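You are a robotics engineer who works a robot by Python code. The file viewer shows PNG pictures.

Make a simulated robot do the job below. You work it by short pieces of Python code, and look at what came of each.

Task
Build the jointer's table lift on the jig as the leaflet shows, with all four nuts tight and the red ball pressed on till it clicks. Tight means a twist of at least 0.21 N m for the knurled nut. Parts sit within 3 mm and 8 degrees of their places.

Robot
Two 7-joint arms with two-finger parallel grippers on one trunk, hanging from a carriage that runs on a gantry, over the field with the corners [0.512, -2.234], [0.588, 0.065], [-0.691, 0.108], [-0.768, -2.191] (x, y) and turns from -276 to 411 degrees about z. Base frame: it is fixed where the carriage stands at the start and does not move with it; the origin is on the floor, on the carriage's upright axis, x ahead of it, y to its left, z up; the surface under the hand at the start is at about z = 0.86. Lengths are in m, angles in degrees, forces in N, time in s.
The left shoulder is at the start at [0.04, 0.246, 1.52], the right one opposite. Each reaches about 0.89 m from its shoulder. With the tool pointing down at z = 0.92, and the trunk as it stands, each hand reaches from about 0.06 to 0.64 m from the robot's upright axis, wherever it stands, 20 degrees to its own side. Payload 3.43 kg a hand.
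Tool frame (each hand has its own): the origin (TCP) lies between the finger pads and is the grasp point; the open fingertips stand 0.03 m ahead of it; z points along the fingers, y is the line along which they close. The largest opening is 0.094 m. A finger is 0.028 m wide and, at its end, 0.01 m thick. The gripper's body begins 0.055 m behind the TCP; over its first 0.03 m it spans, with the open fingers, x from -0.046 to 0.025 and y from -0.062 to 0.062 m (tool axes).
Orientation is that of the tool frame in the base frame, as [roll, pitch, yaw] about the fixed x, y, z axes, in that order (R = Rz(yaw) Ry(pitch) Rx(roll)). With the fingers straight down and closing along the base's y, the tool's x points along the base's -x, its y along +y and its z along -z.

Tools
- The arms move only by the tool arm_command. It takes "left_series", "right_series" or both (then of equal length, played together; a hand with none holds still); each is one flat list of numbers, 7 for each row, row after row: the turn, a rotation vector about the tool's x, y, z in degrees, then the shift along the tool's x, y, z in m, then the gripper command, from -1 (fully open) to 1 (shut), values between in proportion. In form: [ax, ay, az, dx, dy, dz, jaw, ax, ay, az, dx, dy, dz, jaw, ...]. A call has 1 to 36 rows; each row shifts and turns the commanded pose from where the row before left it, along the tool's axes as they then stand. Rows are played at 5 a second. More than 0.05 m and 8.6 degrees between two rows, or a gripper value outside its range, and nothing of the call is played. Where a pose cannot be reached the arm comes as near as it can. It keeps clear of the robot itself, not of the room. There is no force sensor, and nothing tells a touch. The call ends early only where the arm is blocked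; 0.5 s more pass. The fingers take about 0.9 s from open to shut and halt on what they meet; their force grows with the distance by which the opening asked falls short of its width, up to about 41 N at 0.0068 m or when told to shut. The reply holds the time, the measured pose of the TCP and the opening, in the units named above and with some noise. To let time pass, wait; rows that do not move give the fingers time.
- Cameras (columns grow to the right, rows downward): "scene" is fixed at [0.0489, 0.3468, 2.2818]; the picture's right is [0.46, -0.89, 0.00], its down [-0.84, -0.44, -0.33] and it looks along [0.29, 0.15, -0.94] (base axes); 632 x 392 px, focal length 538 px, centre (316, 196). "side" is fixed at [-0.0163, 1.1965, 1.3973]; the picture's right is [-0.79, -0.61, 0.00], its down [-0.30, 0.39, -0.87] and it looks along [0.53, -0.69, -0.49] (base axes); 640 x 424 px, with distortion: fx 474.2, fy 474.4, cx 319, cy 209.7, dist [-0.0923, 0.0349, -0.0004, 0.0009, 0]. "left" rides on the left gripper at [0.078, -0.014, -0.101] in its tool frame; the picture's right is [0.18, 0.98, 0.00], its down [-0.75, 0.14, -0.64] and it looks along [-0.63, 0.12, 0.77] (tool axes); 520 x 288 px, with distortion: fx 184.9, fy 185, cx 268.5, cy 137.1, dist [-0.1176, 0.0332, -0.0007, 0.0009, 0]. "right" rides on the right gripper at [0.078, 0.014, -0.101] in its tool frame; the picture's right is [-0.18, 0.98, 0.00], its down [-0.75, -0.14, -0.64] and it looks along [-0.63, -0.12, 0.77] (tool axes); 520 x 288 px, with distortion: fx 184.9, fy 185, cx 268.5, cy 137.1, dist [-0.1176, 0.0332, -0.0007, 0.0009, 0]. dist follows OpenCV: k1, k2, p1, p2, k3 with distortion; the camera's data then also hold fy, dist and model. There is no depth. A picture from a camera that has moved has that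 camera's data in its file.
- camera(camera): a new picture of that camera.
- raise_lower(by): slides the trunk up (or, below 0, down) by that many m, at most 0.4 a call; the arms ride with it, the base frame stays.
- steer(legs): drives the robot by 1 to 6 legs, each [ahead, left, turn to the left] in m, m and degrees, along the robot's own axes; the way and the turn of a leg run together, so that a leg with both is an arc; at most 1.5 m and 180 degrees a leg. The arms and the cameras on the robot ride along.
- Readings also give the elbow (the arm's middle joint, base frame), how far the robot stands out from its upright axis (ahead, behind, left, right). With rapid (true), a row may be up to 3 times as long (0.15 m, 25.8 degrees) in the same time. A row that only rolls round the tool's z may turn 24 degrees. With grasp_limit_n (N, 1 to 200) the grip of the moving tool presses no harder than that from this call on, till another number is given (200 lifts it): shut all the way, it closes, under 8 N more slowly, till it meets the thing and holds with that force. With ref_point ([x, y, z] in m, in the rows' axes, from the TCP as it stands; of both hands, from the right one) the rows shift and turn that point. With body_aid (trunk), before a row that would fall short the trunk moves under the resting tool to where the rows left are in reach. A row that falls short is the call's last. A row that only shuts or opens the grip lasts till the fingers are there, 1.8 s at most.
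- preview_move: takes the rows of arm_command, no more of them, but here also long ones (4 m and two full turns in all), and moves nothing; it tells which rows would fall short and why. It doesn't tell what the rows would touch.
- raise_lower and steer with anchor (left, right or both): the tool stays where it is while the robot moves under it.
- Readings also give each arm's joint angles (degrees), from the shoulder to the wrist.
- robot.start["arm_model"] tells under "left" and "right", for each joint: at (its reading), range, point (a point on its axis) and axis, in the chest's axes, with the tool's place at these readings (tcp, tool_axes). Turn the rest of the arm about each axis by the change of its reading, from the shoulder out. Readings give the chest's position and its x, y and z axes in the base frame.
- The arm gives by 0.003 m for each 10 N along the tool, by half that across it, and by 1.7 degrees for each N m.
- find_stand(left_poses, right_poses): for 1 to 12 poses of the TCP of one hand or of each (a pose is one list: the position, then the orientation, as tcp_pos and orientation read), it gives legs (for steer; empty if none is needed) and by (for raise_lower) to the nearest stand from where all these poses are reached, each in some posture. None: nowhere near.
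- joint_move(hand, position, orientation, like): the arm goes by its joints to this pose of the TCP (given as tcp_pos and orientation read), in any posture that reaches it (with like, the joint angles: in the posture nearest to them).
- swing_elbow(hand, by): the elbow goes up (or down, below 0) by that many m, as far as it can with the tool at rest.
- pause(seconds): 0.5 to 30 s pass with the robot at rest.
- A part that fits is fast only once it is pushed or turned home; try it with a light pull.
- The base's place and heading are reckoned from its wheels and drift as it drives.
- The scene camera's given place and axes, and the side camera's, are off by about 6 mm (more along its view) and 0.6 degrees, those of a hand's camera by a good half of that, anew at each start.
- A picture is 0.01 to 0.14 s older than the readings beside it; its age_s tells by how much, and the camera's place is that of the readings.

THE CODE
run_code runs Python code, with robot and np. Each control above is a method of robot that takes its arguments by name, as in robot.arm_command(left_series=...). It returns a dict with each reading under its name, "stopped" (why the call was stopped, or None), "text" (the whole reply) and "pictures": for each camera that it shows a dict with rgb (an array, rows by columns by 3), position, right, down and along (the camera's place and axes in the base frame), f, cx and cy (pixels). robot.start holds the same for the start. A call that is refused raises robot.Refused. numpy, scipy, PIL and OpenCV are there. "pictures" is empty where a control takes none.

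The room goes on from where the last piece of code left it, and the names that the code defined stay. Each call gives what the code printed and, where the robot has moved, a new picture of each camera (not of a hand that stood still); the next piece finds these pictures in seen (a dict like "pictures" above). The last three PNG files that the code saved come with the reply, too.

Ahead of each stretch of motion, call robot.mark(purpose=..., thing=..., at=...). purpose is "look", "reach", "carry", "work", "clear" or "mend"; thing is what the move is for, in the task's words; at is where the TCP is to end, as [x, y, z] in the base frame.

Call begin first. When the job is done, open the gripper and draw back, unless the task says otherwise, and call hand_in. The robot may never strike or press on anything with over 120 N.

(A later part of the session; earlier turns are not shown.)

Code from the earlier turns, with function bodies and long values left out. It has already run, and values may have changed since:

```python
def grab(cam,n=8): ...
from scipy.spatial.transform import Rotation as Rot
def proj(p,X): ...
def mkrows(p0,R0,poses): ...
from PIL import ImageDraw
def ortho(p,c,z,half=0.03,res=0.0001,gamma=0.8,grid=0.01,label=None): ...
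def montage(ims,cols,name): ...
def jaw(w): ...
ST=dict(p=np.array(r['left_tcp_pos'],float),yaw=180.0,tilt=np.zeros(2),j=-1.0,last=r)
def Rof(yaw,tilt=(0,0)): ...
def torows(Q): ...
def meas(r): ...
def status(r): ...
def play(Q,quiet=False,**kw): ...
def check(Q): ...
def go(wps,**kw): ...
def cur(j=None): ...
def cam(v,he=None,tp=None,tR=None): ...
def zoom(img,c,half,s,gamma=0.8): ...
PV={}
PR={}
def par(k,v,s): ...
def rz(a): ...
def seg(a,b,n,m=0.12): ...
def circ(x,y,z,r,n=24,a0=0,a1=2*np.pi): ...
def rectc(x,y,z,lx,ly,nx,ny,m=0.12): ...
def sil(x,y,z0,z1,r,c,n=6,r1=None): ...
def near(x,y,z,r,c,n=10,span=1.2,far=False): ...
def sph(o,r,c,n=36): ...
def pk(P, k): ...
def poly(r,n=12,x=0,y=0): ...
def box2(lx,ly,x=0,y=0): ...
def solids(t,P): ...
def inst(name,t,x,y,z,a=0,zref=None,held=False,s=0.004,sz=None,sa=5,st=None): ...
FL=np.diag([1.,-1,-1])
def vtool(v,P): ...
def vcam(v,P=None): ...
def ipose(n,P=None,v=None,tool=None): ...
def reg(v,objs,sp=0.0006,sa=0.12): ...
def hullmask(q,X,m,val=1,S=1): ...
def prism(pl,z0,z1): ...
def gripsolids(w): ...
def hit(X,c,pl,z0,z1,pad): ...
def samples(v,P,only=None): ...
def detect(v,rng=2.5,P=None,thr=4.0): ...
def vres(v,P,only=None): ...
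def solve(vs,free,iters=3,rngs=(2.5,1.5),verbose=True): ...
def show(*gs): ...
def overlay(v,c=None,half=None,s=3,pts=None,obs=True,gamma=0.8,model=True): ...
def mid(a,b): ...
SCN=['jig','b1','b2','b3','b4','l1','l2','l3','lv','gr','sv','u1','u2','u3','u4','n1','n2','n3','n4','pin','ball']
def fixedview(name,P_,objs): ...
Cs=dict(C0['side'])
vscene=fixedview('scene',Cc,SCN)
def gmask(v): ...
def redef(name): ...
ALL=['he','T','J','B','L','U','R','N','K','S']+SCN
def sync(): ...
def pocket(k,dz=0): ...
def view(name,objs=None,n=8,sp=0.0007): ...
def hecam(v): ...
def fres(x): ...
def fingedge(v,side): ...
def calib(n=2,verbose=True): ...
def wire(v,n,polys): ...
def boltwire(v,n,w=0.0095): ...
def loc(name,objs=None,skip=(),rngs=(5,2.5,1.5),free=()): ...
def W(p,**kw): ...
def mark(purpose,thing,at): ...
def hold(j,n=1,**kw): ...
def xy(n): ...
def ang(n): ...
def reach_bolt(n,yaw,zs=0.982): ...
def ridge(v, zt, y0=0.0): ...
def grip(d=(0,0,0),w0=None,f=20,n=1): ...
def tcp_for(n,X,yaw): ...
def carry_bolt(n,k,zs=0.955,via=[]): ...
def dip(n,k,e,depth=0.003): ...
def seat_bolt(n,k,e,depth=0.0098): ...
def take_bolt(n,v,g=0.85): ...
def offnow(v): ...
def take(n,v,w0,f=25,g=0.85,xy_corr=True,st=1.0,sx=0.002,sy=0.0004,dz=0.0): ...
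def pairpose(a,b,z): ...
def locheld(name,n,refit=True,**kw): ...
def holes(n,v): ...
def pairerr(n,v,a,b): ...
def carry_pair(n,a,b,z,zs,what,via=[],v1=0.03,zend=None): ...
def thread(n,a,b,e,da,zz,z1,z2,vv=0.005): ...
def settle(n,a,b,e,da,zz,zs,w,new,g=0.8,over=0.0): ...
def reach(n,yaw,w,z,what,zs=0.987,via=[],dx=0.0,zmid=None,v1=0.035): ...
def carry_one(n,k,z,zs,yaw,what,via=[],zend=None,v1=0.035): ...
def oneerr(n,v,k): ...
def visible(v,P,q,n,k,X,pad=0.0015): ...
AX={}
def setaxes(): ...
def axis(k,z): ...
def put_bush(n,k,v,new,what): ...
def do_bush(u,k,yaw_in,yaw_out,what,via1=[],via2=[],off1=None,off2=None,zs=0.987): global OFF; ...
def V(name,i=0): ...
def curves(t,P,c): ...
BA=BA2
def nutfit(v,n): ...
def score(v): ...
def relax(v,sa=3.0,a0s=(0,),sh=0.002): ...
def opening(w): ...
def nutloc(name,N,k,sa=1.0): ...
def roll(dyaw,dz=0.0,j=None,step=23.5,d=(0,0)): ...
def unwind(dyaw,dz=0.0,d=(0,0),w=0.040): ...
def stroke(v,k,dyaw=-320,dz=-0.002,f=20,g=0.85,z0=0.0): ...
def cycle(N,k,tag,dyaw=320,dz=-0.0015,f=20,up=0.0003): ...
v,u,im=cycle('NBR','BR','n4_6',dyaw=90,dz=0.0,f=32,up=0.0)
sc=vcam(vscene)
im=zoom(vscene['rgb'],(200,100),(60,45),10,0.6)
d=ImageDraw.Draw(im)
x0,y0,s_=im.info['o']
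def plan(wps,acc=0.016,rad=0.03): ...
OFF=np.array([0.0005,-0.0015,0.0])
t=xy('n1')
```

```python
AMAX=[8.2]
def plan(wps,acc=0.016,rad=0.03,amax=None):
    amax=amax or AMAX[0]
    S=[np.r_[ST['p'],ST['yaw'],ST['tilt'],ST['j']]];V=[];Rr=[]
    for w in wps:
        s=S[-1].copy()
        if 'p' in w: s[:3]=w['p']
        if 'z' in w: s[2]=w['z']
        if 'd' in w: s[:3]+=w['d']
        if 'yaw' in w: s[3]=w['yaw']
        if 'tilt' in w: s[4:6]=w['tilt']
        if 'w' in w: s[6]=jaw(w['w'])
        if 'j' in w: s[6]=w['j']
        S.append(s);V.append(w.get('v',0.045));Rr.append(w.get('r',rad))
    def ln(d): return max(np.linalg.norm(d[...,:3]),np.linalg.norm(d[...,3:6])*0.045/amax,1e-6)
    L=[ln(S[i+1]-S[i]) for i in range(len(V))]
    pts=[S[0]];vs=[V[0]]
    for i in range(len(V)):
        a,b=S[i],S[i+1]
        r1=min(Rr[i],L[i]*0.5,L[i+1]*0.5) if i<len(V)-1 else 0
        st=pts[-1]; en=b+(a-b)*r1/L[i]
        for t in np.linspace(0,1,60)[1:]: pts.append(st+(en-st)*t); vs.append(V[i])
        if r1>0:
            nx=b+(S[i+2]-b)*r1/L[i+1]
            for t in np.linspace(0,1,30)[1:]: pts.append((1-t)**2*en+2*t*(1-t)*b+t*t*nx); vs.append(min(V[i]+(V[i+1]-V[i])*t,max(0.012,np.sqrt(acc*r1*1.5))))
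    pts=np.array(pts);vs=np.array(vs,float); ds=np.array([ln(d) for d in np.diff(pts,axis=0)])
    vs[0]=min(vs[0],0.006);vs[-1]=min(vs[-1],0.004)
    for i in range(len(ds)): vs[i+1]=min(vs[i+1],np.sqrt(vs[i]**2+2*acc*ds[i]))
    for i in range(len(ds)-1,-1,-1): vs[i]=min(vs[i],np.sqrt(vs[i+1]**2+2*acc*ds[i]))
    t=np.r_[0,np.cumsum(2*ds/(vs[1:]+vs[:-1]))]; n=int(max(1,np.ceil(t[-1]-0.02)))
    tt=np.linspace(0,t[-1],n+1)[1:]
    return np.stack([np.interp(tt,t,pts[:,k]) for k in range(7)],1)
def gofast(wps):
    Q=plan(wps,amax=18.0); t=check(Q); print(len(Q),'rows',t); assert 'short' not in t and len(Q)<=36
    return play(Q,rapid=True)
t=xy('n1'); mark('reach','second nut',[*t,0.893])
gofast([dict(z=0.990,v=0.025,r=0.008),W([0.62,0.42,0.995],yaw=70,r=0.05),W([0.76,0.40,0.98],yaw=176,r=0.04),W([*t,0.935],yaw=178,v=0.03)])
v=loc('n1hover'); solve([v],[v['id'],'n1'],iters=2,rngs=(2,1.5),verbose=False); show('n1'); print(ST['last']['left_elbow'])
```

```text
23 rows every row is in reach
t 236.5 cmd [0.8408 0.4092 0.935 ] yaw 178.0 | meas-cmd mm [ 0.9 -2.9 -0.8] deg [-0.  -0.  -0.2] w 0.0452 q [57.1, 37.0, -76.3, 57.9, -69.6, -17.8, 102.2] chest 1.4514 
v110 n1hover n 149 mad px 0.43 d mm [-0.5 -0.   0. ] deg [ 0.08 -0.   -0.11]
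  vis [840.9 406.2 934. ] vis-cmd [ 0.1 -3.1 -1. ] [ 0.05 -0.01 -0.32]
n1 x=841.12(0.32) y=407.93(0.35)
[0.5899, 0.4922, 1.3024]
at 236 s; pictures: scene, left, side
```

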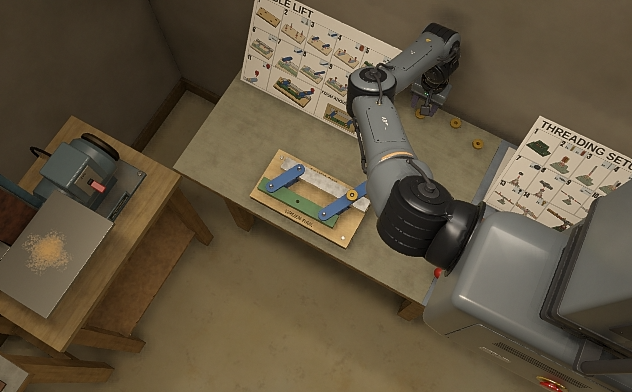

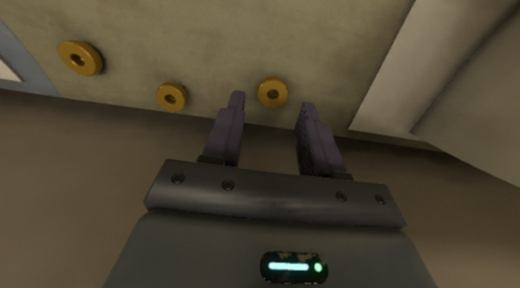

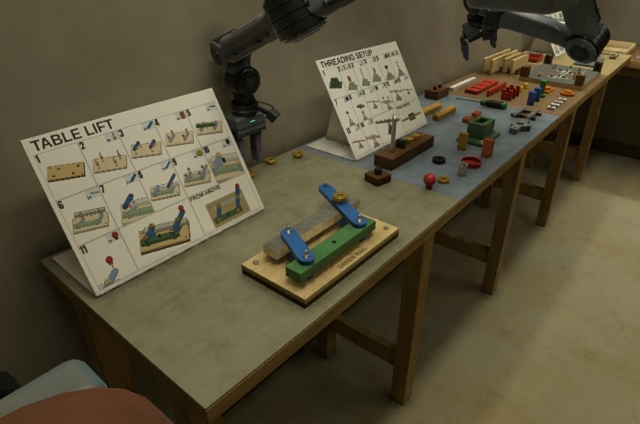

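```python
sc=dict(vcam(vscene),rgb=grab('scene',6)['rgb'])
montage([ortho(sc,(0.84,0.41),z,(0.13,0.13),0.0005,gamma=0.5,grid=0.02,label='z=%.2f'%z) for z in (1.00,1.07,1.125)],3,'a.png')
vs7=fixedview('side_7',dict(Cs,rgb=grab('side',8)['rgb']),['jig','GR','SV','LL0','LR0','LL1','LV','NBR','FL','FR','BR','BL','ball','pin']); detect(vs7); BA.append(vs7)
par('NBR.z',0.9237,0.003); solve([vs7],['NBR'],iters=3,rngs=(1.5,1),verbose=False); show('NBR')
overlay(vs7,(335,208),(36,30),14,obs=False).save('b.png')
```

```text
NBR x=502.30(0.32) y=467.88(0.36) z=924.35(0.39)
at 236 s; pictures: a.png, b.png
```

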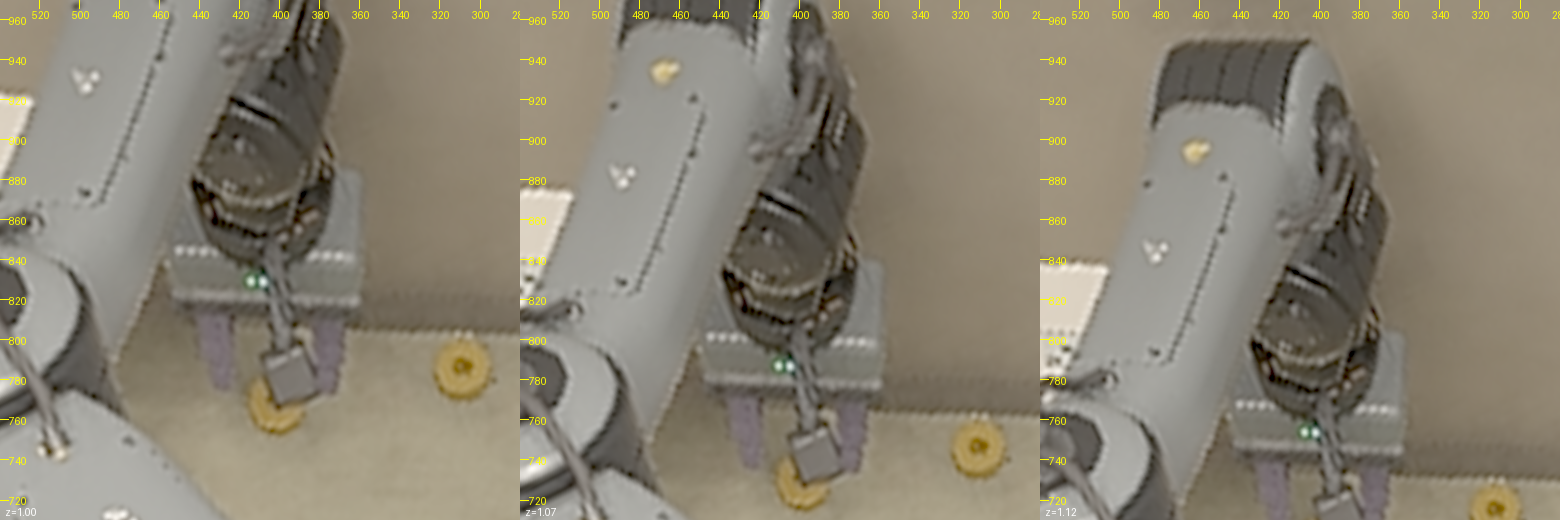

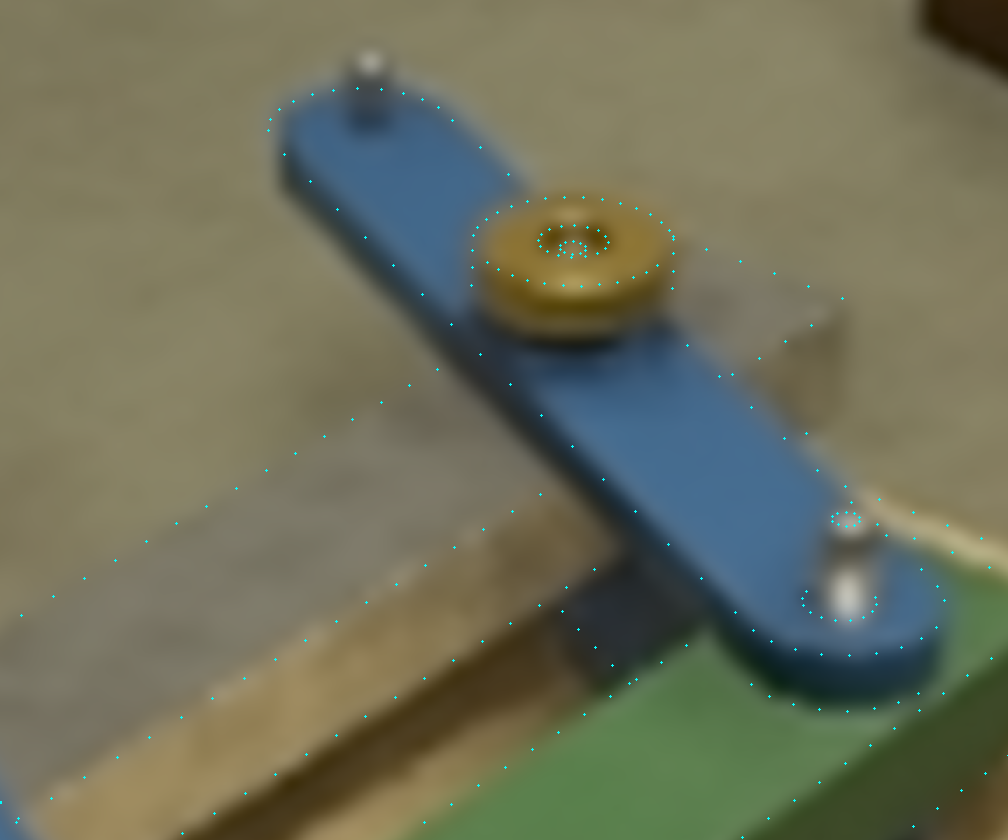

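```python
par('NBR.z',0.9240,0.0005)
def pick_nut(n,yaw,off):
    global OFF
    OFF=np.array(off); t=xy(n)
    go([W([*t,0.912],yaw=yaw,v=0.02,r=0.003),W([*t,PV['T.z']+0.0350],v=0.008)])
    v=loc(n+'pre'); solve([v],[v['id'],n],iters=2,rngs=(2,1.5),verbose=False); tp,tR=vtool(v,PV); b=tR.T@(ipose(n)[0]-tp); print('in tool',b*1000)
    vg=take(n,v,0.036,f=20,st=1e-5,g=0.75,dz=float(np.clip(0.0345-b[2],-0.0015,0.001))); assert 0.027<vg['w']<0.031
    return vg
vg=pick_nut('n1',178,[0.0003,-0.0027,-0.0005])
OFF=np.array([0.0,-0.0015,0.0005])
v,(e,zz)=carry_one('n1h','BL',0.941,0.988,232,'second nut onto the back left bolt',zend=0.929,via=[W([0.62,0.43,0.988],yaw=195,r=0.08)])
montage([overlay(vg,(272,105),(42,34),7),overlay(v,(272,95),(110,70),3.4,pts=[axis('BL',0.9365)])],2,'a.png')
```

```text
t 237.8 cmd [0.8408 0.4106 0.894 ] yaw 178.0 | meas-cmd mm [ 0.4 -3.6 -0.7] deg [0.  0.1 0.2] w 0.0452 q [54.8, 33.1, -77.5, 49.5, -64.5, -16.4, 97.6] chest 1.4514 
v111 n1pre n 117 mad px 0.24 d mm [-0.7  0.4 -0.1] deg [0.01 0.01 0.01]
  vis [840.2 407.3 893.9] vis-cmd [-0.7 -3.3 -0.1] [0.02 0.11 0.18]
in tool [-1.0608  0.6155 35.3332]
t 239.0 cmd [0.8416 0.4111 0.8932] yaw 178.0 | meas-cmd mm [-0.3 -2.2  0.8] deg [0.  0.1 0.1] w 0.0291 q [54.8, 33.1, -77.5, 49.2, -64.4, -16.3, 97.3] chest 1.4514 
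v112 n1grip n 62 mad px 0.39 d mm [-0.3 -0.3 -0. ] deg [-0.    0.02 -0.03]
before [ -1.1394   1.395  -35.4886] w 0.0291
n1h x=-0.89(0.34) y=-0.14(0.21) z=-35.34(0.47)
t 242.8 cmd [0.5074 0.6286 0.9758] yaw 232.0 | meas-cmd mm [-2.6 -1.3 -0.7] deg [-0.08  0.06 -0.2 ] w 0.0291 q [31.1, 98.7, -84.0, 108.6, -37.3, -7.3, 148.6] chest 1.4501 
v113 n1hover n 213 mad px 0.24 d mm [ 1.4 -1.1  0. ] deg [-0.06 -0.01  0.08]
  vis [506.  626.  975.1] vis-cmd [-1.4 -2.7 -0.7] [-0.17  0.02 -0.08]
err BL [1.4 1.3] z 0.9398
at 243 s; pictures: scene, left, side, a.png
```

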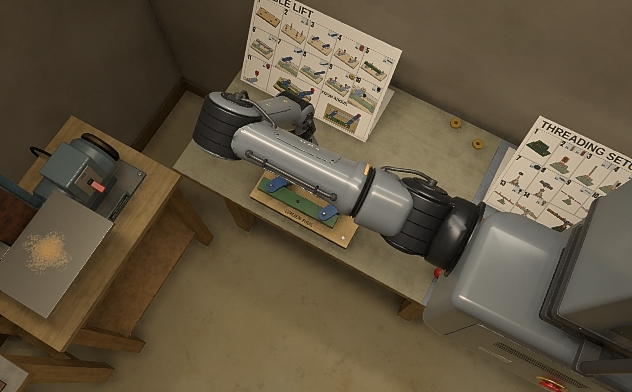

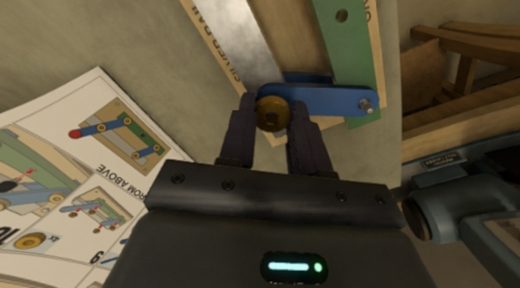

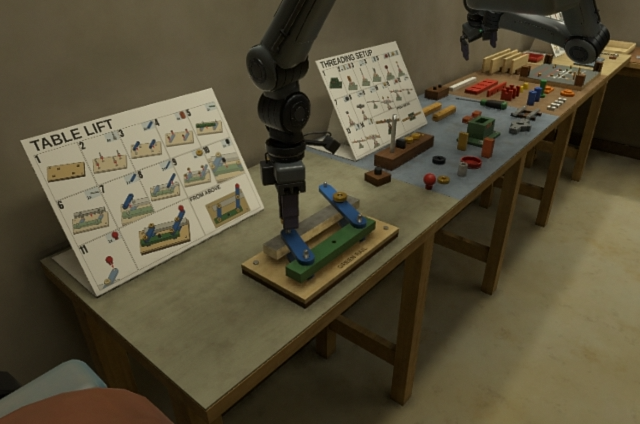

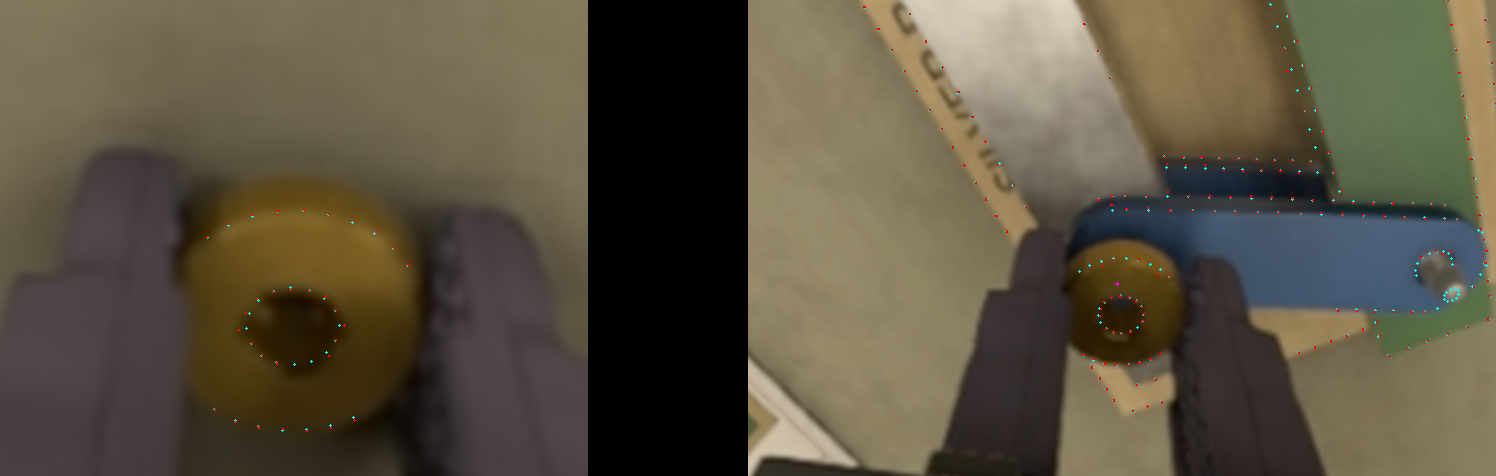

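```python
def j7(): return ST['last']['left_joint angles'][6]
def start_nut(n,k,v,N,what):
    e,zz=oneerr(n,v,k); yaw=ST['yaw']+min(12,157-j7())
    M0=Rof(ST['yaw'])@FL; M1=Rof(yaw)@FL; b=np.array([PV[n+'.x'],PV[n+'.y'],0]); e=e+M0@b-M1@b
    go([dict(d=[e[0],e[1],0.937-zz],yaw=yaw,v=0.006 if abs(yaw-ST['yaw'])>2 else 0.003,r=0.001),dict(d=[0,0,-0.0105],v=0.004)])
    v=locheld(n+'on',n,refit=False); e,zz=oneerr(n,v,k); assert zz<0.9312 and np.linalg.norm(e)<0.002
    mark('work',what,[*AX[k],0.958])
    Q=roll(-min(320,j7()+163),-0.0003); t=check(Q); assert 'short' not in t,t; play(Q)
    inst(N,'nut',*AX[k],0.9285); SCN.append(N); ALL.append(N)
    v,u=nutloc(n+'t1',N,k,0.3); return v,u,overlay(u,(272,110),(30,26),8,pts=[axis(k,0.9365)])
v,u,im=start_nut('n1h','BL',v,'NBL','second nut'); im.save('a.png')
```

```text
err BL [1.4 1.3] z 0.9398
t 245.3 cmd [0.509  0.6299 0.9625] yaw 240.4 | meas-cmd mm [-1.5 -2.3  2.8] deg [-0.19 -0.12  0.  ] w 0.0291 q [30.8, 97.2, -84.6, 107.0, -36.5, -7.4, 156.7] chest 1.4503 
v114 n1hon n 222 mad px 0.21 d mm [ 0.  -0.9 -0.3] deg [-0.02  0.03  0.08]
  vis [507.6 627.4 965.4] vis-cmd [-1.4 -2.4  2.8] [-0.21 -0.04  0.07]
err BL [-0.1 -0.2] z 0.93
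t 248.9 cmd [0.509  0.6299 0.9622] yaw -79.3 | meas-cmd mm [-0.3 -1.9  0.8] deg [-0.23  0.16 -0.  ] w 0.0286 q [17.4, 97.0, -72.7, 106.6, -34.9, -6.8, -161.8] chest 1.4512 
v115 n1ht1 n 151 mad px 0.21 d mm [ 0.5 -1.5 -0.4] deg [0.04 0.02 0.86]
  vis [508.7 626.4 962.7] vis-cmd [-0.2 -3.4  0.5] [-0.23  0.14  0.97]
NBL x=507.75(0.35) y=627.94(0.38) z=929.12(0.63)
at 249 s; pictures: scene, left, side, a.png
```

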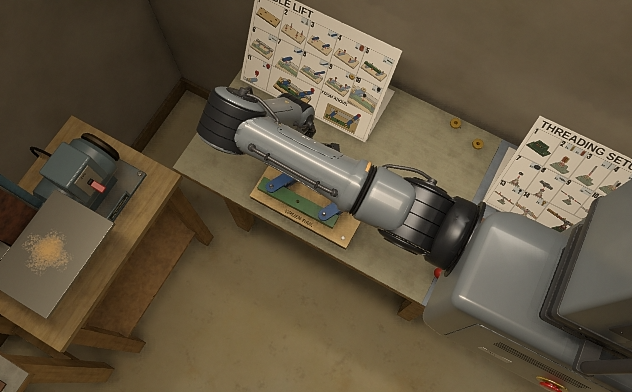

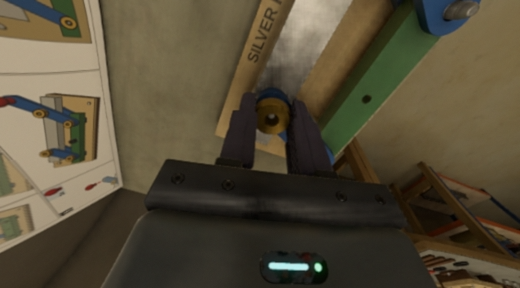

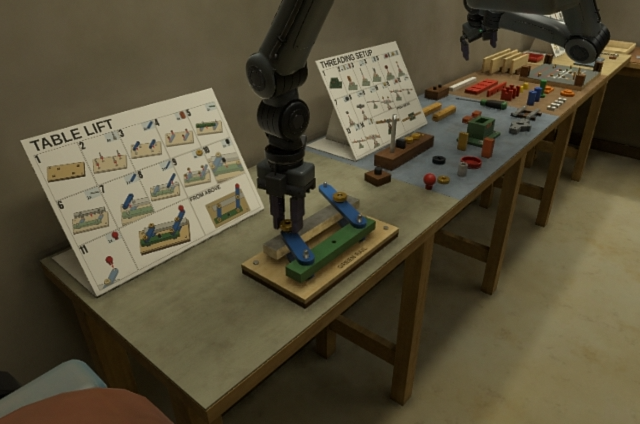

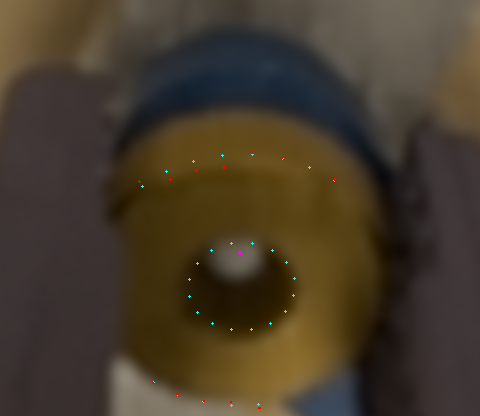

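```python
def rlag(): return Rot.from_matrix(meas(ST['last'])[1]@Rof(ST['yaw']).T).as_rotvec(degrees=True)[2]
import io,contextlib
def quiet(f,*a,**k):
    with contextlib.redirect_stdout(io.StringIO()): return f(*a,**k)
def run_nut(N,k,v,tag,f=36,nmax=4):
    ims=[]
    for i in range(nmax):
        zn=PV[N+'.z']; rem=(zn-0.9238)/0.0015*360
        dy=float(np.clip(rem+130,150,min(320,157-j7())))
        tz=vtool(v,PV)[0][2]; up=float(np.clip(zn+0.0338-tz,-0.001,0.003))
        quiet(unwind,dy,up); l0=rlag()
        v,u=quiet(nutloc,tag+'r',N,k,0.5); z0=vtool(v,PV)[0][2]; n0=PV[N+'.z']; e0=(axis(k,0)-vtool(v,PV)[0])[:2]*1000
        dy=min(dy,j7()+165)
        quiet(stroke,v,k,-dy,-min(dy,max(rem,0))/360*0.0014,f); l1=rlag()
        v,u=quiet(nutloc,tag+'t',N,k,0.6); z1=vtool(v,PV)[0][2]; a1=Rot.from_matrix(vtool(v,PV)[1]@Rof(ST['yaw']).T).as_rotvec(degrees=True)[2]
        print('t %.0f turn %.0f tcp %.1f->%.1f nut %.1f->%.1f off %s lag read %.2f->%.2f vis %.2f w %.4f q %s'%(ST['last']['time'],dy,z0*1e3,z1*1e3,n0*1e3,PV[N+'.z']*1e3,e0.round(1),l0,l1,a1,v['w'],ST['last']['left_joint angles']))
        ims.append(overlay(u,(272,110),(26,24),7,pts=[axis(k,0.9365)]))
        if l1>0.32 or (i>0 and zn-PV[N+'.z']<0.0002): break
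    montage(ims,4,'a.png'); return v
v=run_nut('NBL','BL',v,'n1')
```

```text
t 258 turn 319 tcp 962.3->960.9 nut 928.9->927.5 off [-0.7  1.2] lag read 0.00->-0.10 vis 0.28 w 0.0288 q [18.1, 96.6, -73.6, 106.1, -34.7, -7.0, -162.2]
t 267 turn 319 tcp 961.8->960.1 nut 927.4->926.6 off [-0.  1.] lag read 0.00->0.20 vis 0.74 w 0.0289 q [13.6, 97.0, -69.6, 106.3, -34.2, -6.3, -161.8]
t 276 turn 319 tcp 959.8->958.9 nut 926.3->925.6 off [-0.8 -0.9] lag read -0.00->0.10 vis 1.41 w 0.0282 q [19.2, 96.4, -74.8, 105.9, -34.8, -6.9, -162.3]
t 286 turn 319 tcp 958.8->957.0 nut 925.0->924.7 off [ 0.8 -0.2] lag read 0.30->0.80 vis 1.23 w 0.0286 q [14.9, 96.5, -71.0, 106.1, -34.1, -7.2, -161.2]
at 285 s; pictures: scene, left, side, a.png
```

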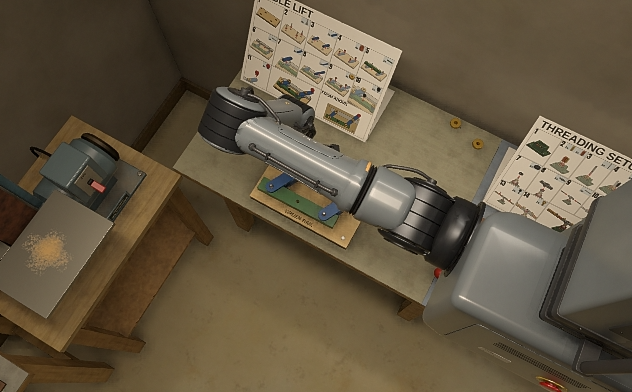

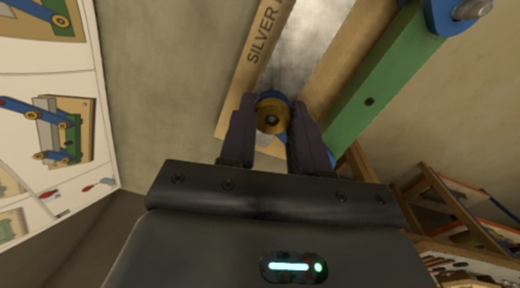

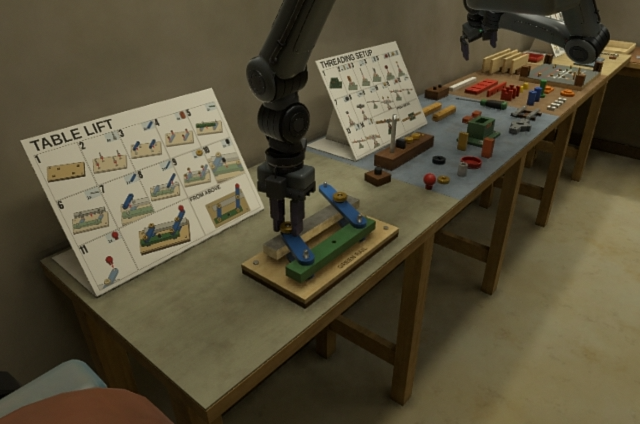

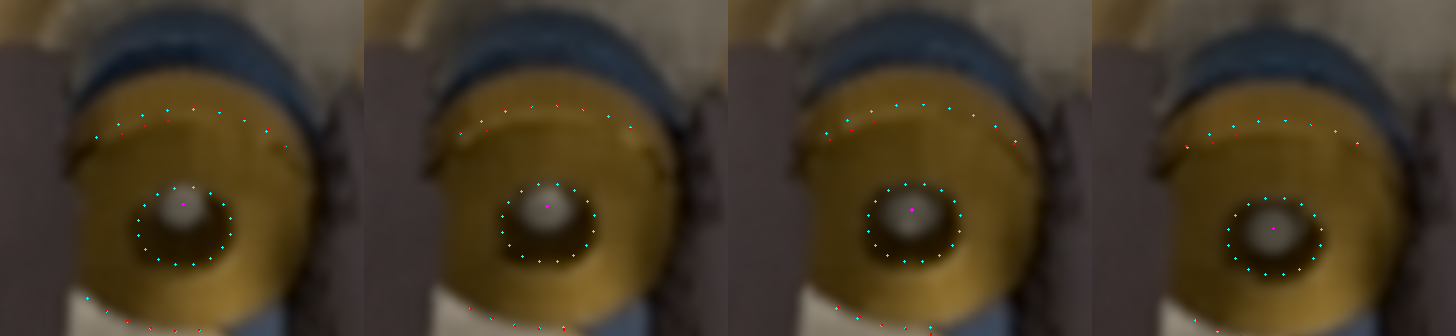

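```python
mark('clear','second nut',[*AX['BL'],0.99]); l=rlag(); hold(jaw(0.046),quiet=True); print('spring back',l,rlag())
par('NBL.z',0.9240,0.0005)
OFF=np.array([0.0003,-0.0025,-0.0005])
t=xy('n3'); mark('reach','third nut',[*t,0.893])
gofast([dict(z=0.992,v=0.025,r=0.008),W([0.62,0.42,0.997],yaw=90,r=0.06),W([0.76,0.27,0.98],yaw=176,r=0.04),W([*t,0.935],yaw=178,v=0.03)])
v=loc('n3hover'); solve([v],[v['id'],'n3'],iters=2,rngs=(2,1.5),verbose=False); show('n3'); print(ST['last']['left_elbow'])
vs8=fixedview('side_8',dict(Cs,rgb=grab('side',8)['rgb']),['jig','GR','SV','LL0','LR0','LL1','LV','NBR','NBL','FL','FR','BR','BL','ball','pin']); detect(vs8); BA.append(vs8)
par('NBL.z',0.9237,0.003); solve([vs8],['NBL'],iters=3,rngs=(1.5,1),verbose=False); show('NBL'); par('NBL.z',0.9240,0.0005)
overlay(vs8,(300,240),(36,30),10,obs=False).save('b.png')
```

```text
spring back 0.7999997969203698 0.09999997461517751
22 rows every row is in reach
t 291.2 cmd [0.8285 0.2261 0.9355] yaw 178.0 | meas-cmd mm [ 1.3 -3.7 -1.4] deg [-0.   0.   0.1] w 0.0457 q [63.5, 20.7, -90.4, 62.6, -69.3, -17.0, 127.0] chest 1.4501 
v124 n3hover n 87 mad px 0.35 d mm [0.  0.3 0.2] deg [ 0.03 -0.01 -0.06]
  vis [829.3 222.6 934.6] vis-cmd [ 0.8 -3.5 -0.9] [-0.02  0.05  0.05]
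n3 x=829.33(0.33) y=223.30(0.38)
[0.6372, 0.4084, 1.3033]
NBL x=507.92(0.33) y=628.00(0.34) z=924.01(0.37)
at 291 s; pictures: scene, left, side, b.png
```

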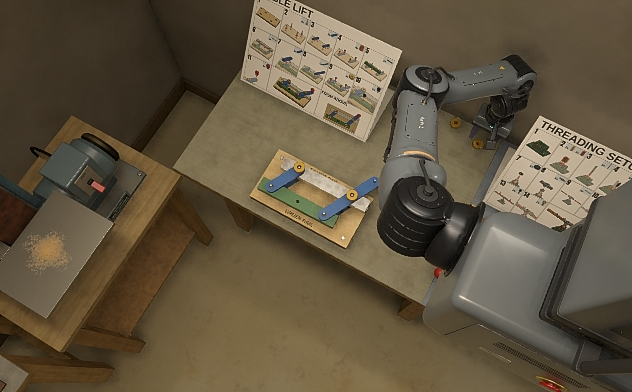

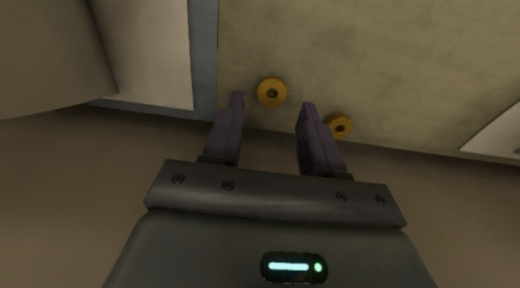

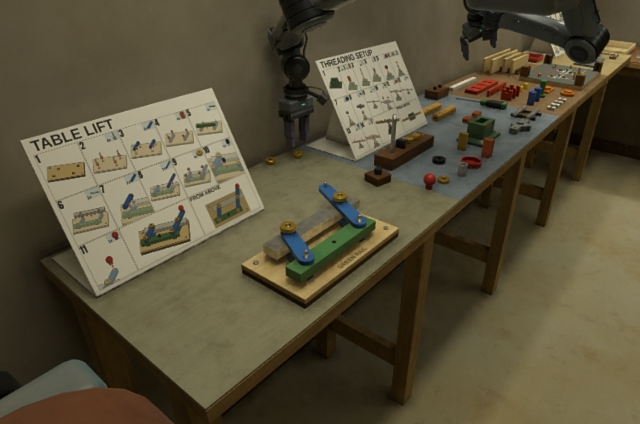

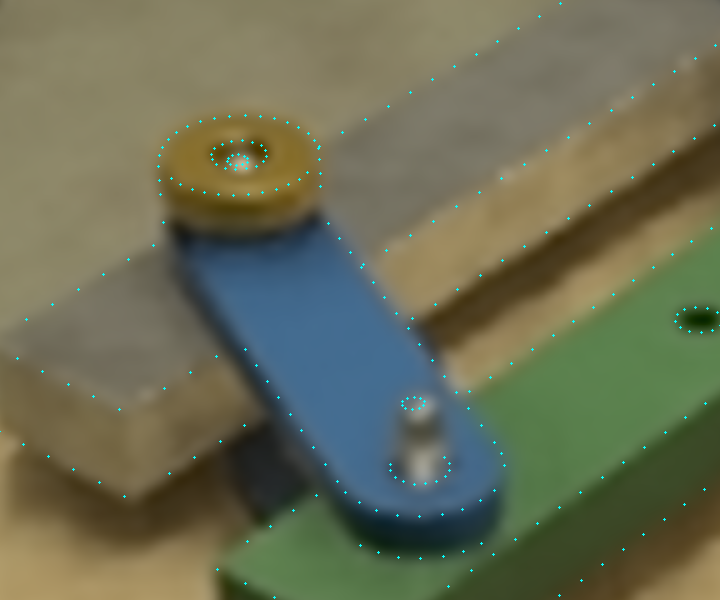

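```python
vg=pick_nut('n3',178,[0.0003,-0.0033,-0.0003])
OFF=np.array([-0.0005,-0.002,0.0003])
v,(e,zz)=carry_one('n3h','FR',0.941,0.990,226,'third nut onto the front right bolt',zend=0.929,via=[W([0.70,0.31,0.990],yaw=190,r=0.06)])
ims=[overlay(vg,(272,105),(42,34),6),overlay(v,(272,95),(80,60),3.4,pts=[axis('FR',0.9365)])]; montage(ims,3,'a.png')
assert np.linalg.norm(e)<0.005
v,u,im=start_nut('n3h','FR',v,'NFR','third nut'); montage(ims+[im],3,'a.png')
```

```text
t 292.4 cmd [0.829  0.2266 0.8938] yaw 178.0 | meas-cmd mm [-2.1 -1.6 -0.2] deg [-0.   0.   0.1] w 0.0457 q [60.4, 17.8, -91.9, 55.1, -64.3, -16.3, 122.0] chest 1.4501 
v125 n3pre n 69 mad px 0.33 d mm [0.4 0.2 0.1] deg [-0.02  0.01  0.03]
  vis [828.2 225.  894.3] vis-cmd [-0.8 -1.6  0.5] [-0.07  0.06  0.17]
in tool [-1.1274 -1.6393 35.7968]
t 293.8 cmd [0.8298 0.2253 0.8925] yaw 178.0 | meas-cmd mm [-1.1 -1.3 -1.3] deg [-0.   0.   0.1] w 0.0291 q [60.3, 17.4, -91.9, 54.3, -64.0, -16.2, 121.7] chest 1.4501 
v126 n3grip n 40 mad px 0.43 d mm [ 0.1 -0.1 -0.1] deg [ 0.    0.01 -0.  ]
before [ -0.4245   0.2934 -32.9337] w 0.0291
n3h x=-0.13(0.34) y=-0.11(0.20) z=-32.87(0.47)
t 298.2 cmd [0.4246 0.5122 0.9736] yaw 226.0 | meas-cmd mm [-0.4 -1.3 -2.2] deg [ 0.07 -0.21 -0.1 ] w 0.0293 q [36.5, 99.8, -103.3, 128.6, -26.4, -27.3, 146.3] chest 1.4512 
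v127 n3hover n 258 mad px 0.35 d mm [-0.4 -1.9  0.7] deg [-0.1   0.02  0.06]
  vis [424.1 508.1 972.3] vis-cmd [-0.5 -4.1 -1.3] [-0.12 -0.09 -0.02]
err FR [-0.1  2.2] z 0.9394
err FR [-0.1  2.2] z 0.9394
t 301.0 cmd [0.4246 0.5144 0.9606] yaw 236.7 | meas-cmd mm [-0.5 -1.1  1.2] deg [ 0.08 -0.06 -0.3 ] w 0.0292 q [36.0, 98.5, -103.9, 127.1, -25.1, -27.2, 156.3] chest 1.4515 
v128 n3hon n 239 mad px 0.41 d mm [-0.1 -2.   0.7] deg [-0.09 -0.03  0.06]
  vis [423.8 510.4 963.4] vis-cmd [-0.7 -4.   2.7] [-0.08 -0.12 -0.24]
err FR [ 0.2 -0.2] z 0.9305
t 304.7 cmd [0.4246 0.5144 0.9603] yaw -82.6 | meas-cmd mm [-0.4 -3.2 -0.1] deg [ 0.  -0.  -0.2] w 0.0295 q [27.7, 98.3, -96.4, 127.2, -24.1, -27.0, -162.2] chest 1.4498 
v129 n3ht1 n 181 mad px 0.23 d mm [ 1.3 -1.5  0.6] deg [ 0.01 -0.04  0.04]
  vis [424.4 510.3 961.4] vis-cmd [-0.2 -4.1  1. ] [-0.02  0.01 -0.16]
NFR x=424.21(0.31) y=510.31(0.36) z=929.62(0.60)
at 305 s; pictures: scene, left, side, a.png
```

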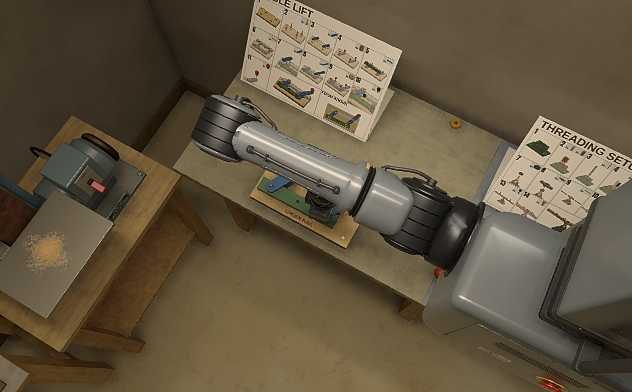

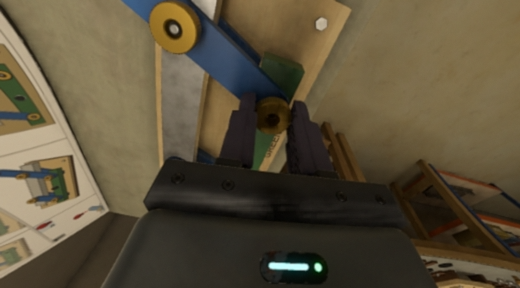

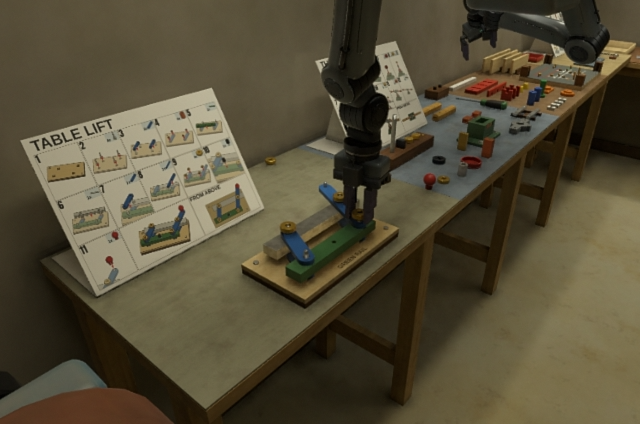

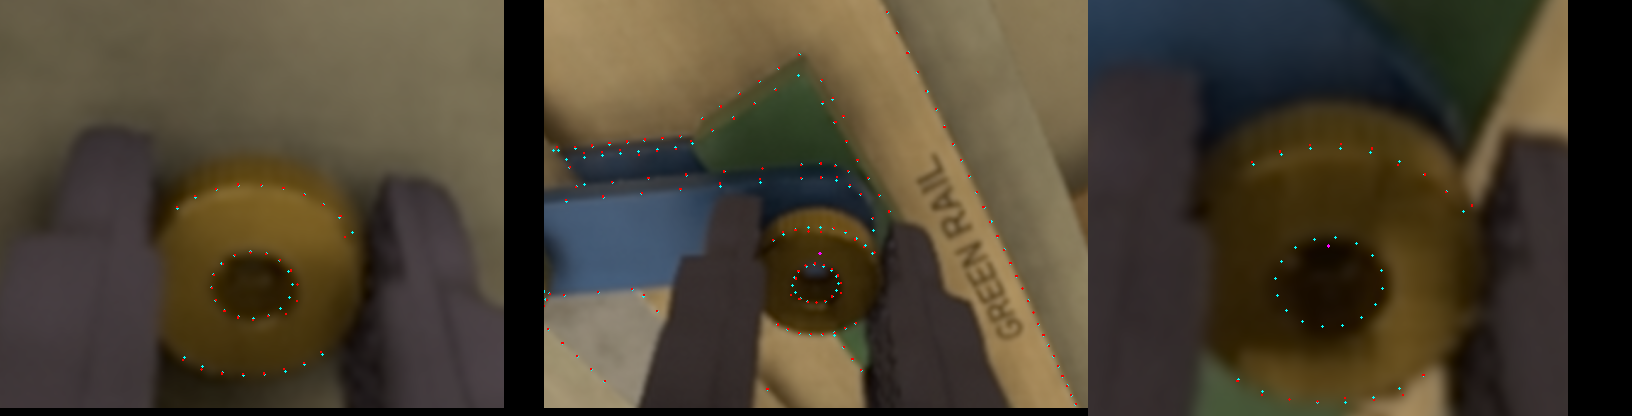

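```python
us=[V('n3hover',1),V('n3hon'),V('n3ht1'),vs7,vs8]
for k in('LV','GR','SV','LL1'):
    for c in 'xy': PR[k+'.'+c]=(PV[k+'.'+c],0.001)
solve(us,['LV','GR','SV','LL1']+[u['id'] for u in us[:3]],iters=2,rngs=(2.5,1.5)); show('LV','GR','SV','LL1')
v=run_nut('NFR','FR',v,'n3',nmax=5)
```

```text
v127 n3hover n 259 mad px 0.19 d mm [-0.5 -2.1  0.5] deg [-0.08 -0.02  0.  ]
v128 n3hon n 237 mad px 0.22 d mm [-0.1 -2.4  0.6] deg [-0.09 -0.03 -0.03]
v129 n3ht1 n 200 mad px 0.25 d mm [ 1.3 -1.9  0.5] deg [ 0.05 -0.03 -0.05]
side side_7 n 626 mad px 0.17 d mm [-3.4 -5.9 -0.9] deg [-0.02 -0.14  0.09]
side side_8 n 662 mad px 0.17 d mm [-3.4 -5.9 -0.9] deg [-0.02 -0.14  0.09]
LV x=463.43(0.19) y=489.17(0.13) z=913.99(0.14) a=-28.44(0.08)
GR x=427.15(0.14) y=590.54(0.14) z=894.01(0.16) a=88.62(0.10)
SV x=505.56(0.17) y=549.08(0.18) z=893.98(0.23) a=87.97(0.09)
LL1 x=468.57(0.49) y=649.20(0.55) z=914.00(0.49) a=151.55(0.29)
t 314 turn 319 tcp 962.9->961.4 nut 928.4->928.1 off [-1.2 -0. ] lag read 0.00->-0.00 vis 0.44 w 0.0288 q [25.0, 98.2, -94.2, 126.9, -23.4, -26.6, -162.2]
t 323 turn 319 tcp 960.9->960.2 nut 927.2->926.2 off [ 0.5 -1. ] lag read -0.10->-0.20 vis 0.14 w 0.0286 q [25.5, 97.7, -94.5, 126.5, -23.9, -27.0, -162.1]
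t 332 turn 319 tcp 960.8->959.7 nut 926.0->924.6 off [ 0.1 -0. ] lag read -0.10->-0.20 vis -0.10 w 0.0290 q [23.3, 97.6, -92.3, 126.6, -24.0, -27.1, -161.7]
t 341 turn 319 tcp 957.2->956.0 nut 924.4->924.2 off [-0.  1.] lag read -0.20->0.20 vis 0.73 w 0.0285 q [21.7, 97.7, -91.1, 126.4, -23.4, -26.8, -161.6]
t 348 turn 219 tcp 957.7->957.9 nut 923.9->924.1 off [ 0.6 -3. ] lag read -0.02->-0.20 vis 0.69 w 0.0285 q [23.6, 97.3, -92.8, 126.6, -23.7, -27.3, -161.7]
at 348 s; pictures: scene, left, side, a.png
```

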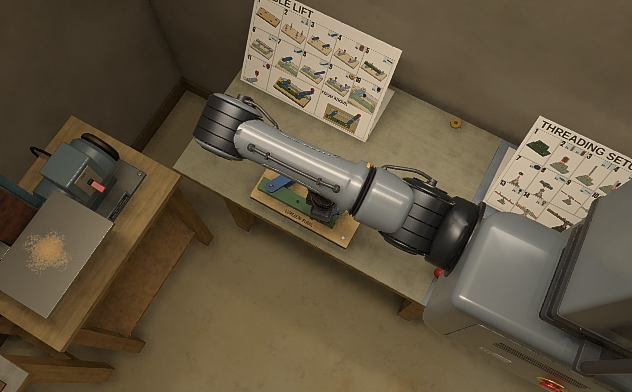

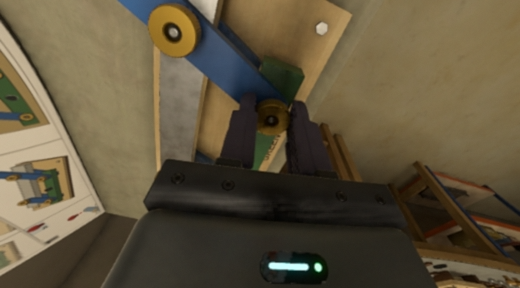

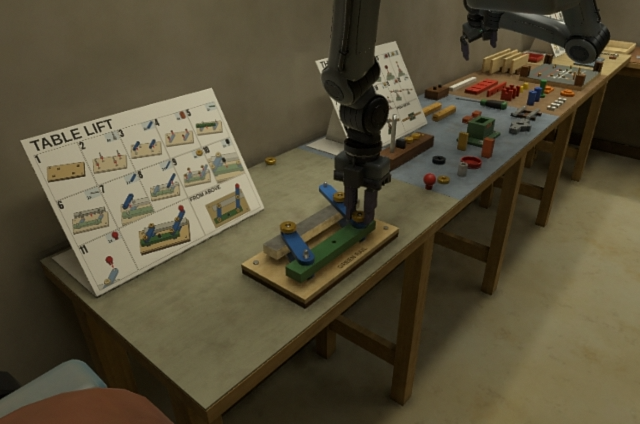

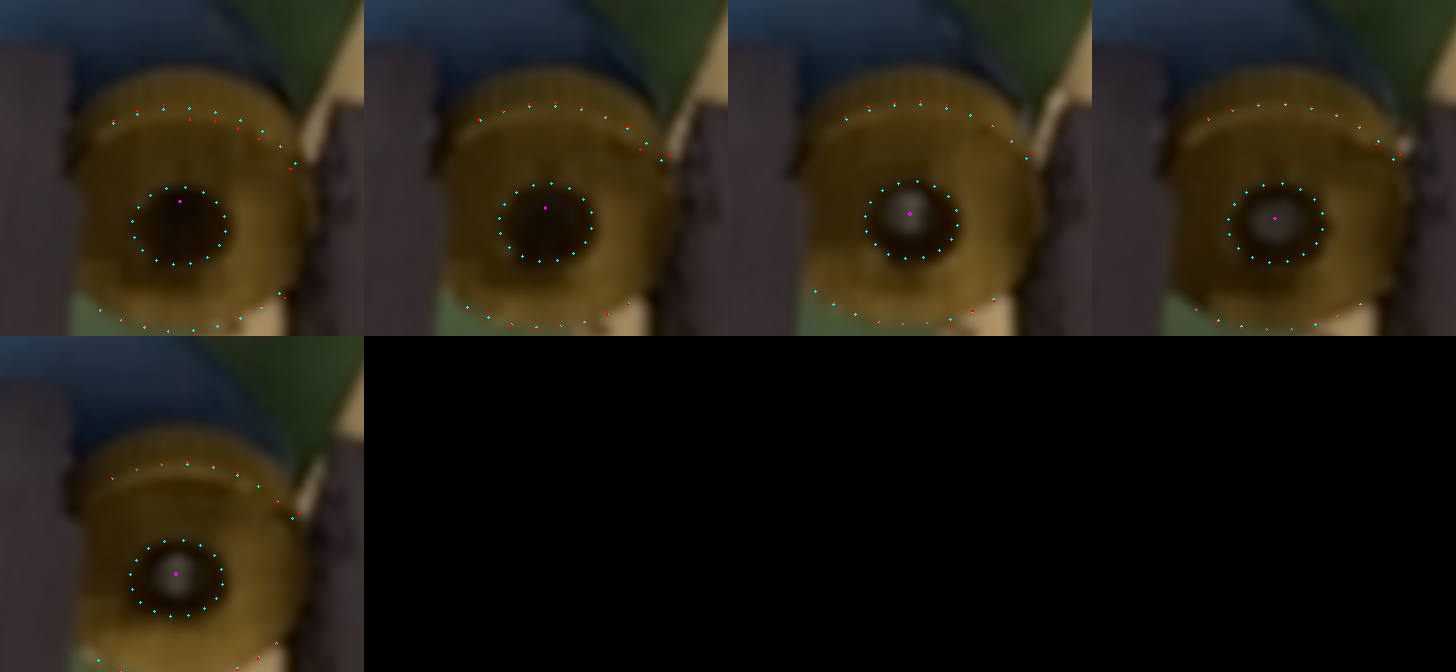

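```python
Q=np.tile(cur(1),(7,1)); Q[:,3]-=np.array([1.2,2.4,3.6,4.8,6,6,6]); play(Q)
v2,u=nutloc('n3test','NFR','FR',0.5)
montage([zoom(x['rgb'],(272,110),(26,24),14,0.55) for x in (v,v2)],2,'a.png')
```

```text
t 349.8 cmd [0.4245 0.5117 0.959 ] yaw -88.6 | meas-cmd mm [-1.2 -2.6 -2.4] deg [ 0.1 -0.1  0.5] w 0.0283 q [23.1, 97.3, -92.6, 126.7, -23.4, -27.5, -167.2] chest 1.4509 
v140 n3test n 181 mad px 0.26 d mm [ 0.8 -2.1  0.3] deg [0.   0.07 0.04]
  vis [424.1 507.7 957.6] vis-cmd [-0.4 -4.1 -1.4] [0.07 0.04 0.48]
NFR x=423.96(0.32) y=510.25(0.37) z=924.10(0.58)
at 350 s; pictures: scene, left, side, a.png
```

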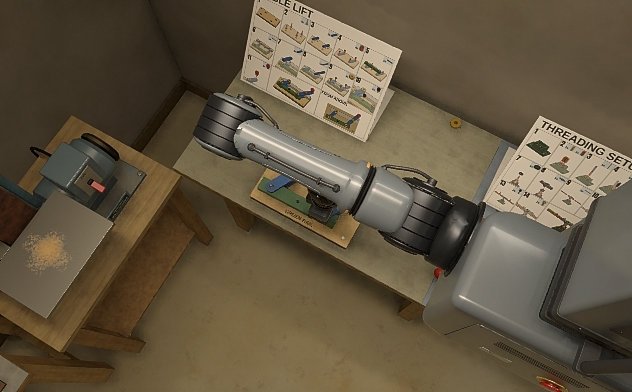

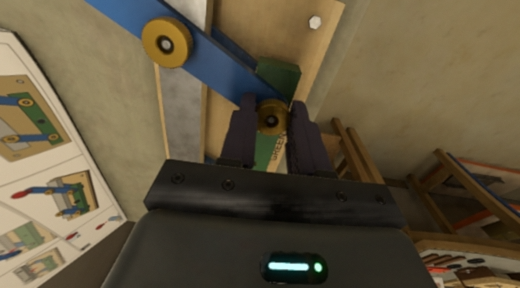

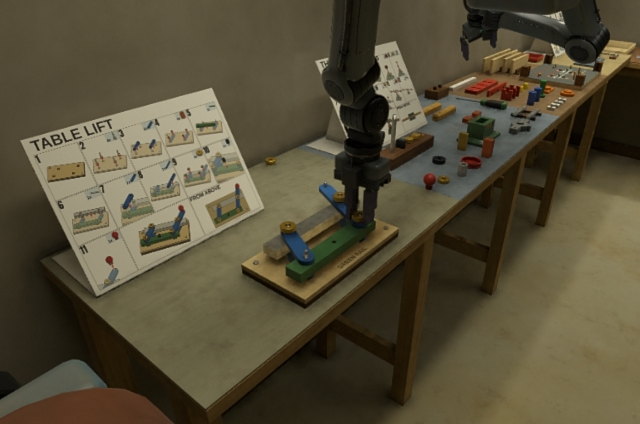

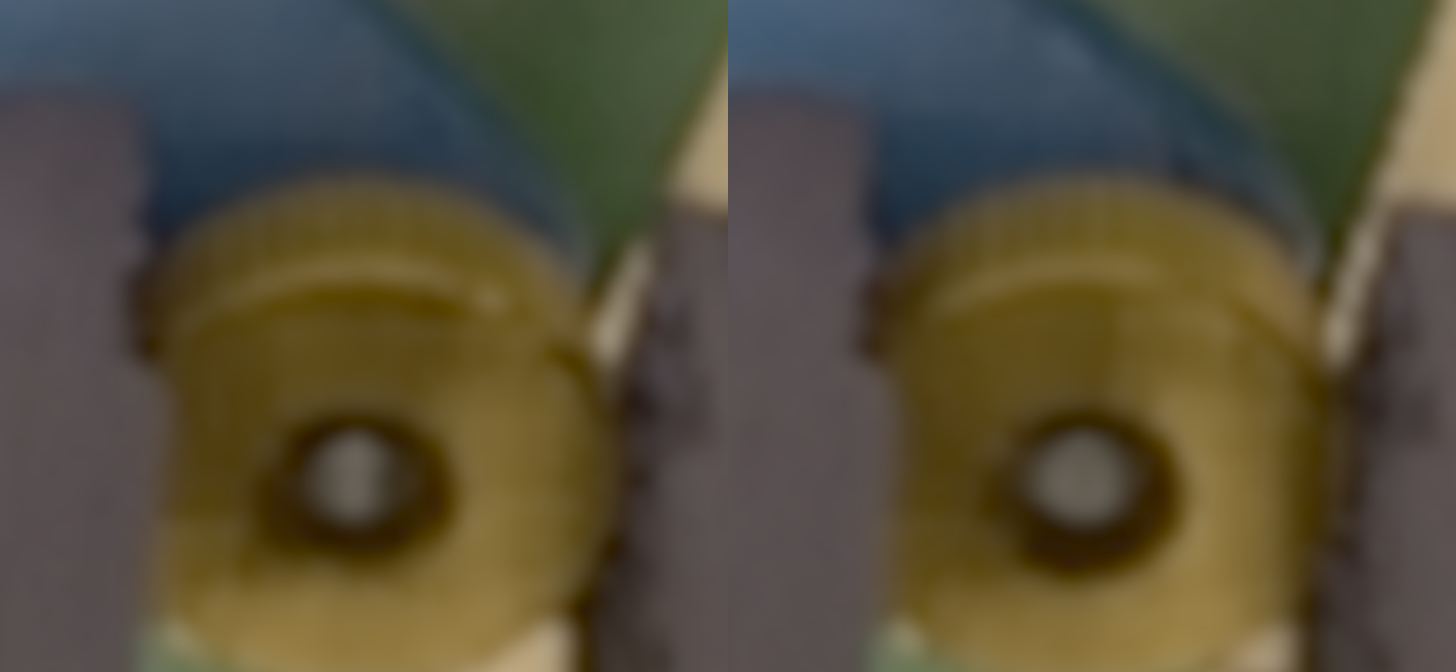

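```python
mark('clear','third nut',[*AX['FR'],0.99]); l=rlag(); hold(jaw(0.046),quiet=True); print('spring back',l,rlag())
par('NFR.z',0.9240,0.0005)
TL=np.array([0,-12.0]); Rt=Rof(180,TL); print(Rt)
G=np.r_[xy('n2'),PV['T.z']+0.009]; tg=G-Rt[:,2]*0.0258
OFF=np.array([0.0,-0.003,-0.0005]); mark('reach','fourth nut',tg)
gofast([dict(z=0.992,v=0.025,r=0.008),W([0.60,0.42,0.997],yaw=90,r=0.06),W([0.76,0.33,0.98],yaw=178,tilt=TL,r=0.04),W(tg-Rt[:,2]*0.045,yaw=180,v=0.03)])
v=loc('n2hover'); solve([v],[v['id'],'n2'],iters=2,rngs=(2,1.5),verbose=False); show('n2')
vs9=fixedview('side_9',dict(Cs,rgb=grab('side',8)['rgb']),['jig','GR','SV','LL0','LR0','LL1','LV','NBR','NBL','NFR','FL','FR','BR','BL','ball','pin']); detect(vs9); BA.append(vs9)
par('NFR.z',0.9237,0.003); solve([vs9],['NFR'],iters=3,rngs=(1.5,1),verbose=False); show('NFR'); par('NFR.z',0.9240,0.0005)
montage([overlay(vs9,(345,212),(36,30),9,obs=False),overlay(v,(272,100),(100,72),3.7)],2,'b.png')
```

```text
spring back 0.49991247968905445 -0.09991268276783
[[-0.9781  0.      0.2079]
 [ 0.      1.      0.    ]
 [-0.2079  0.     -0.9781]]
23 rows every row is in reach
t 355.7 cmd [0.8453 0.3084 0.9373] yaw 180.0 | meas-cmd mm [-0.6 -1.9  0.2] deg [ 0.29 -0.   -0.24] w 0.0455 q [50.3, 35.5, -71.0, 74.7, -62.3, -33.9, 113.1] chest 1.4516 
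v141 n2hover n 49 mad px 0.35 d mm [-0.5 -0.7 -0.3] deg [-0.02  0.01 -0.  ]
  vis [843.8 305.  937.7] vis-cmd [-1.5 -3.3  0.4] [ 0.26  0.04 -0.23]
n2 x=861.02(0.88) y=306.23(0.73)
NFR x=424.03(0.30) y=510.28(0.36) z=924.11(0.37)
at 356 s; pictures: scene, left, side, b.png
```

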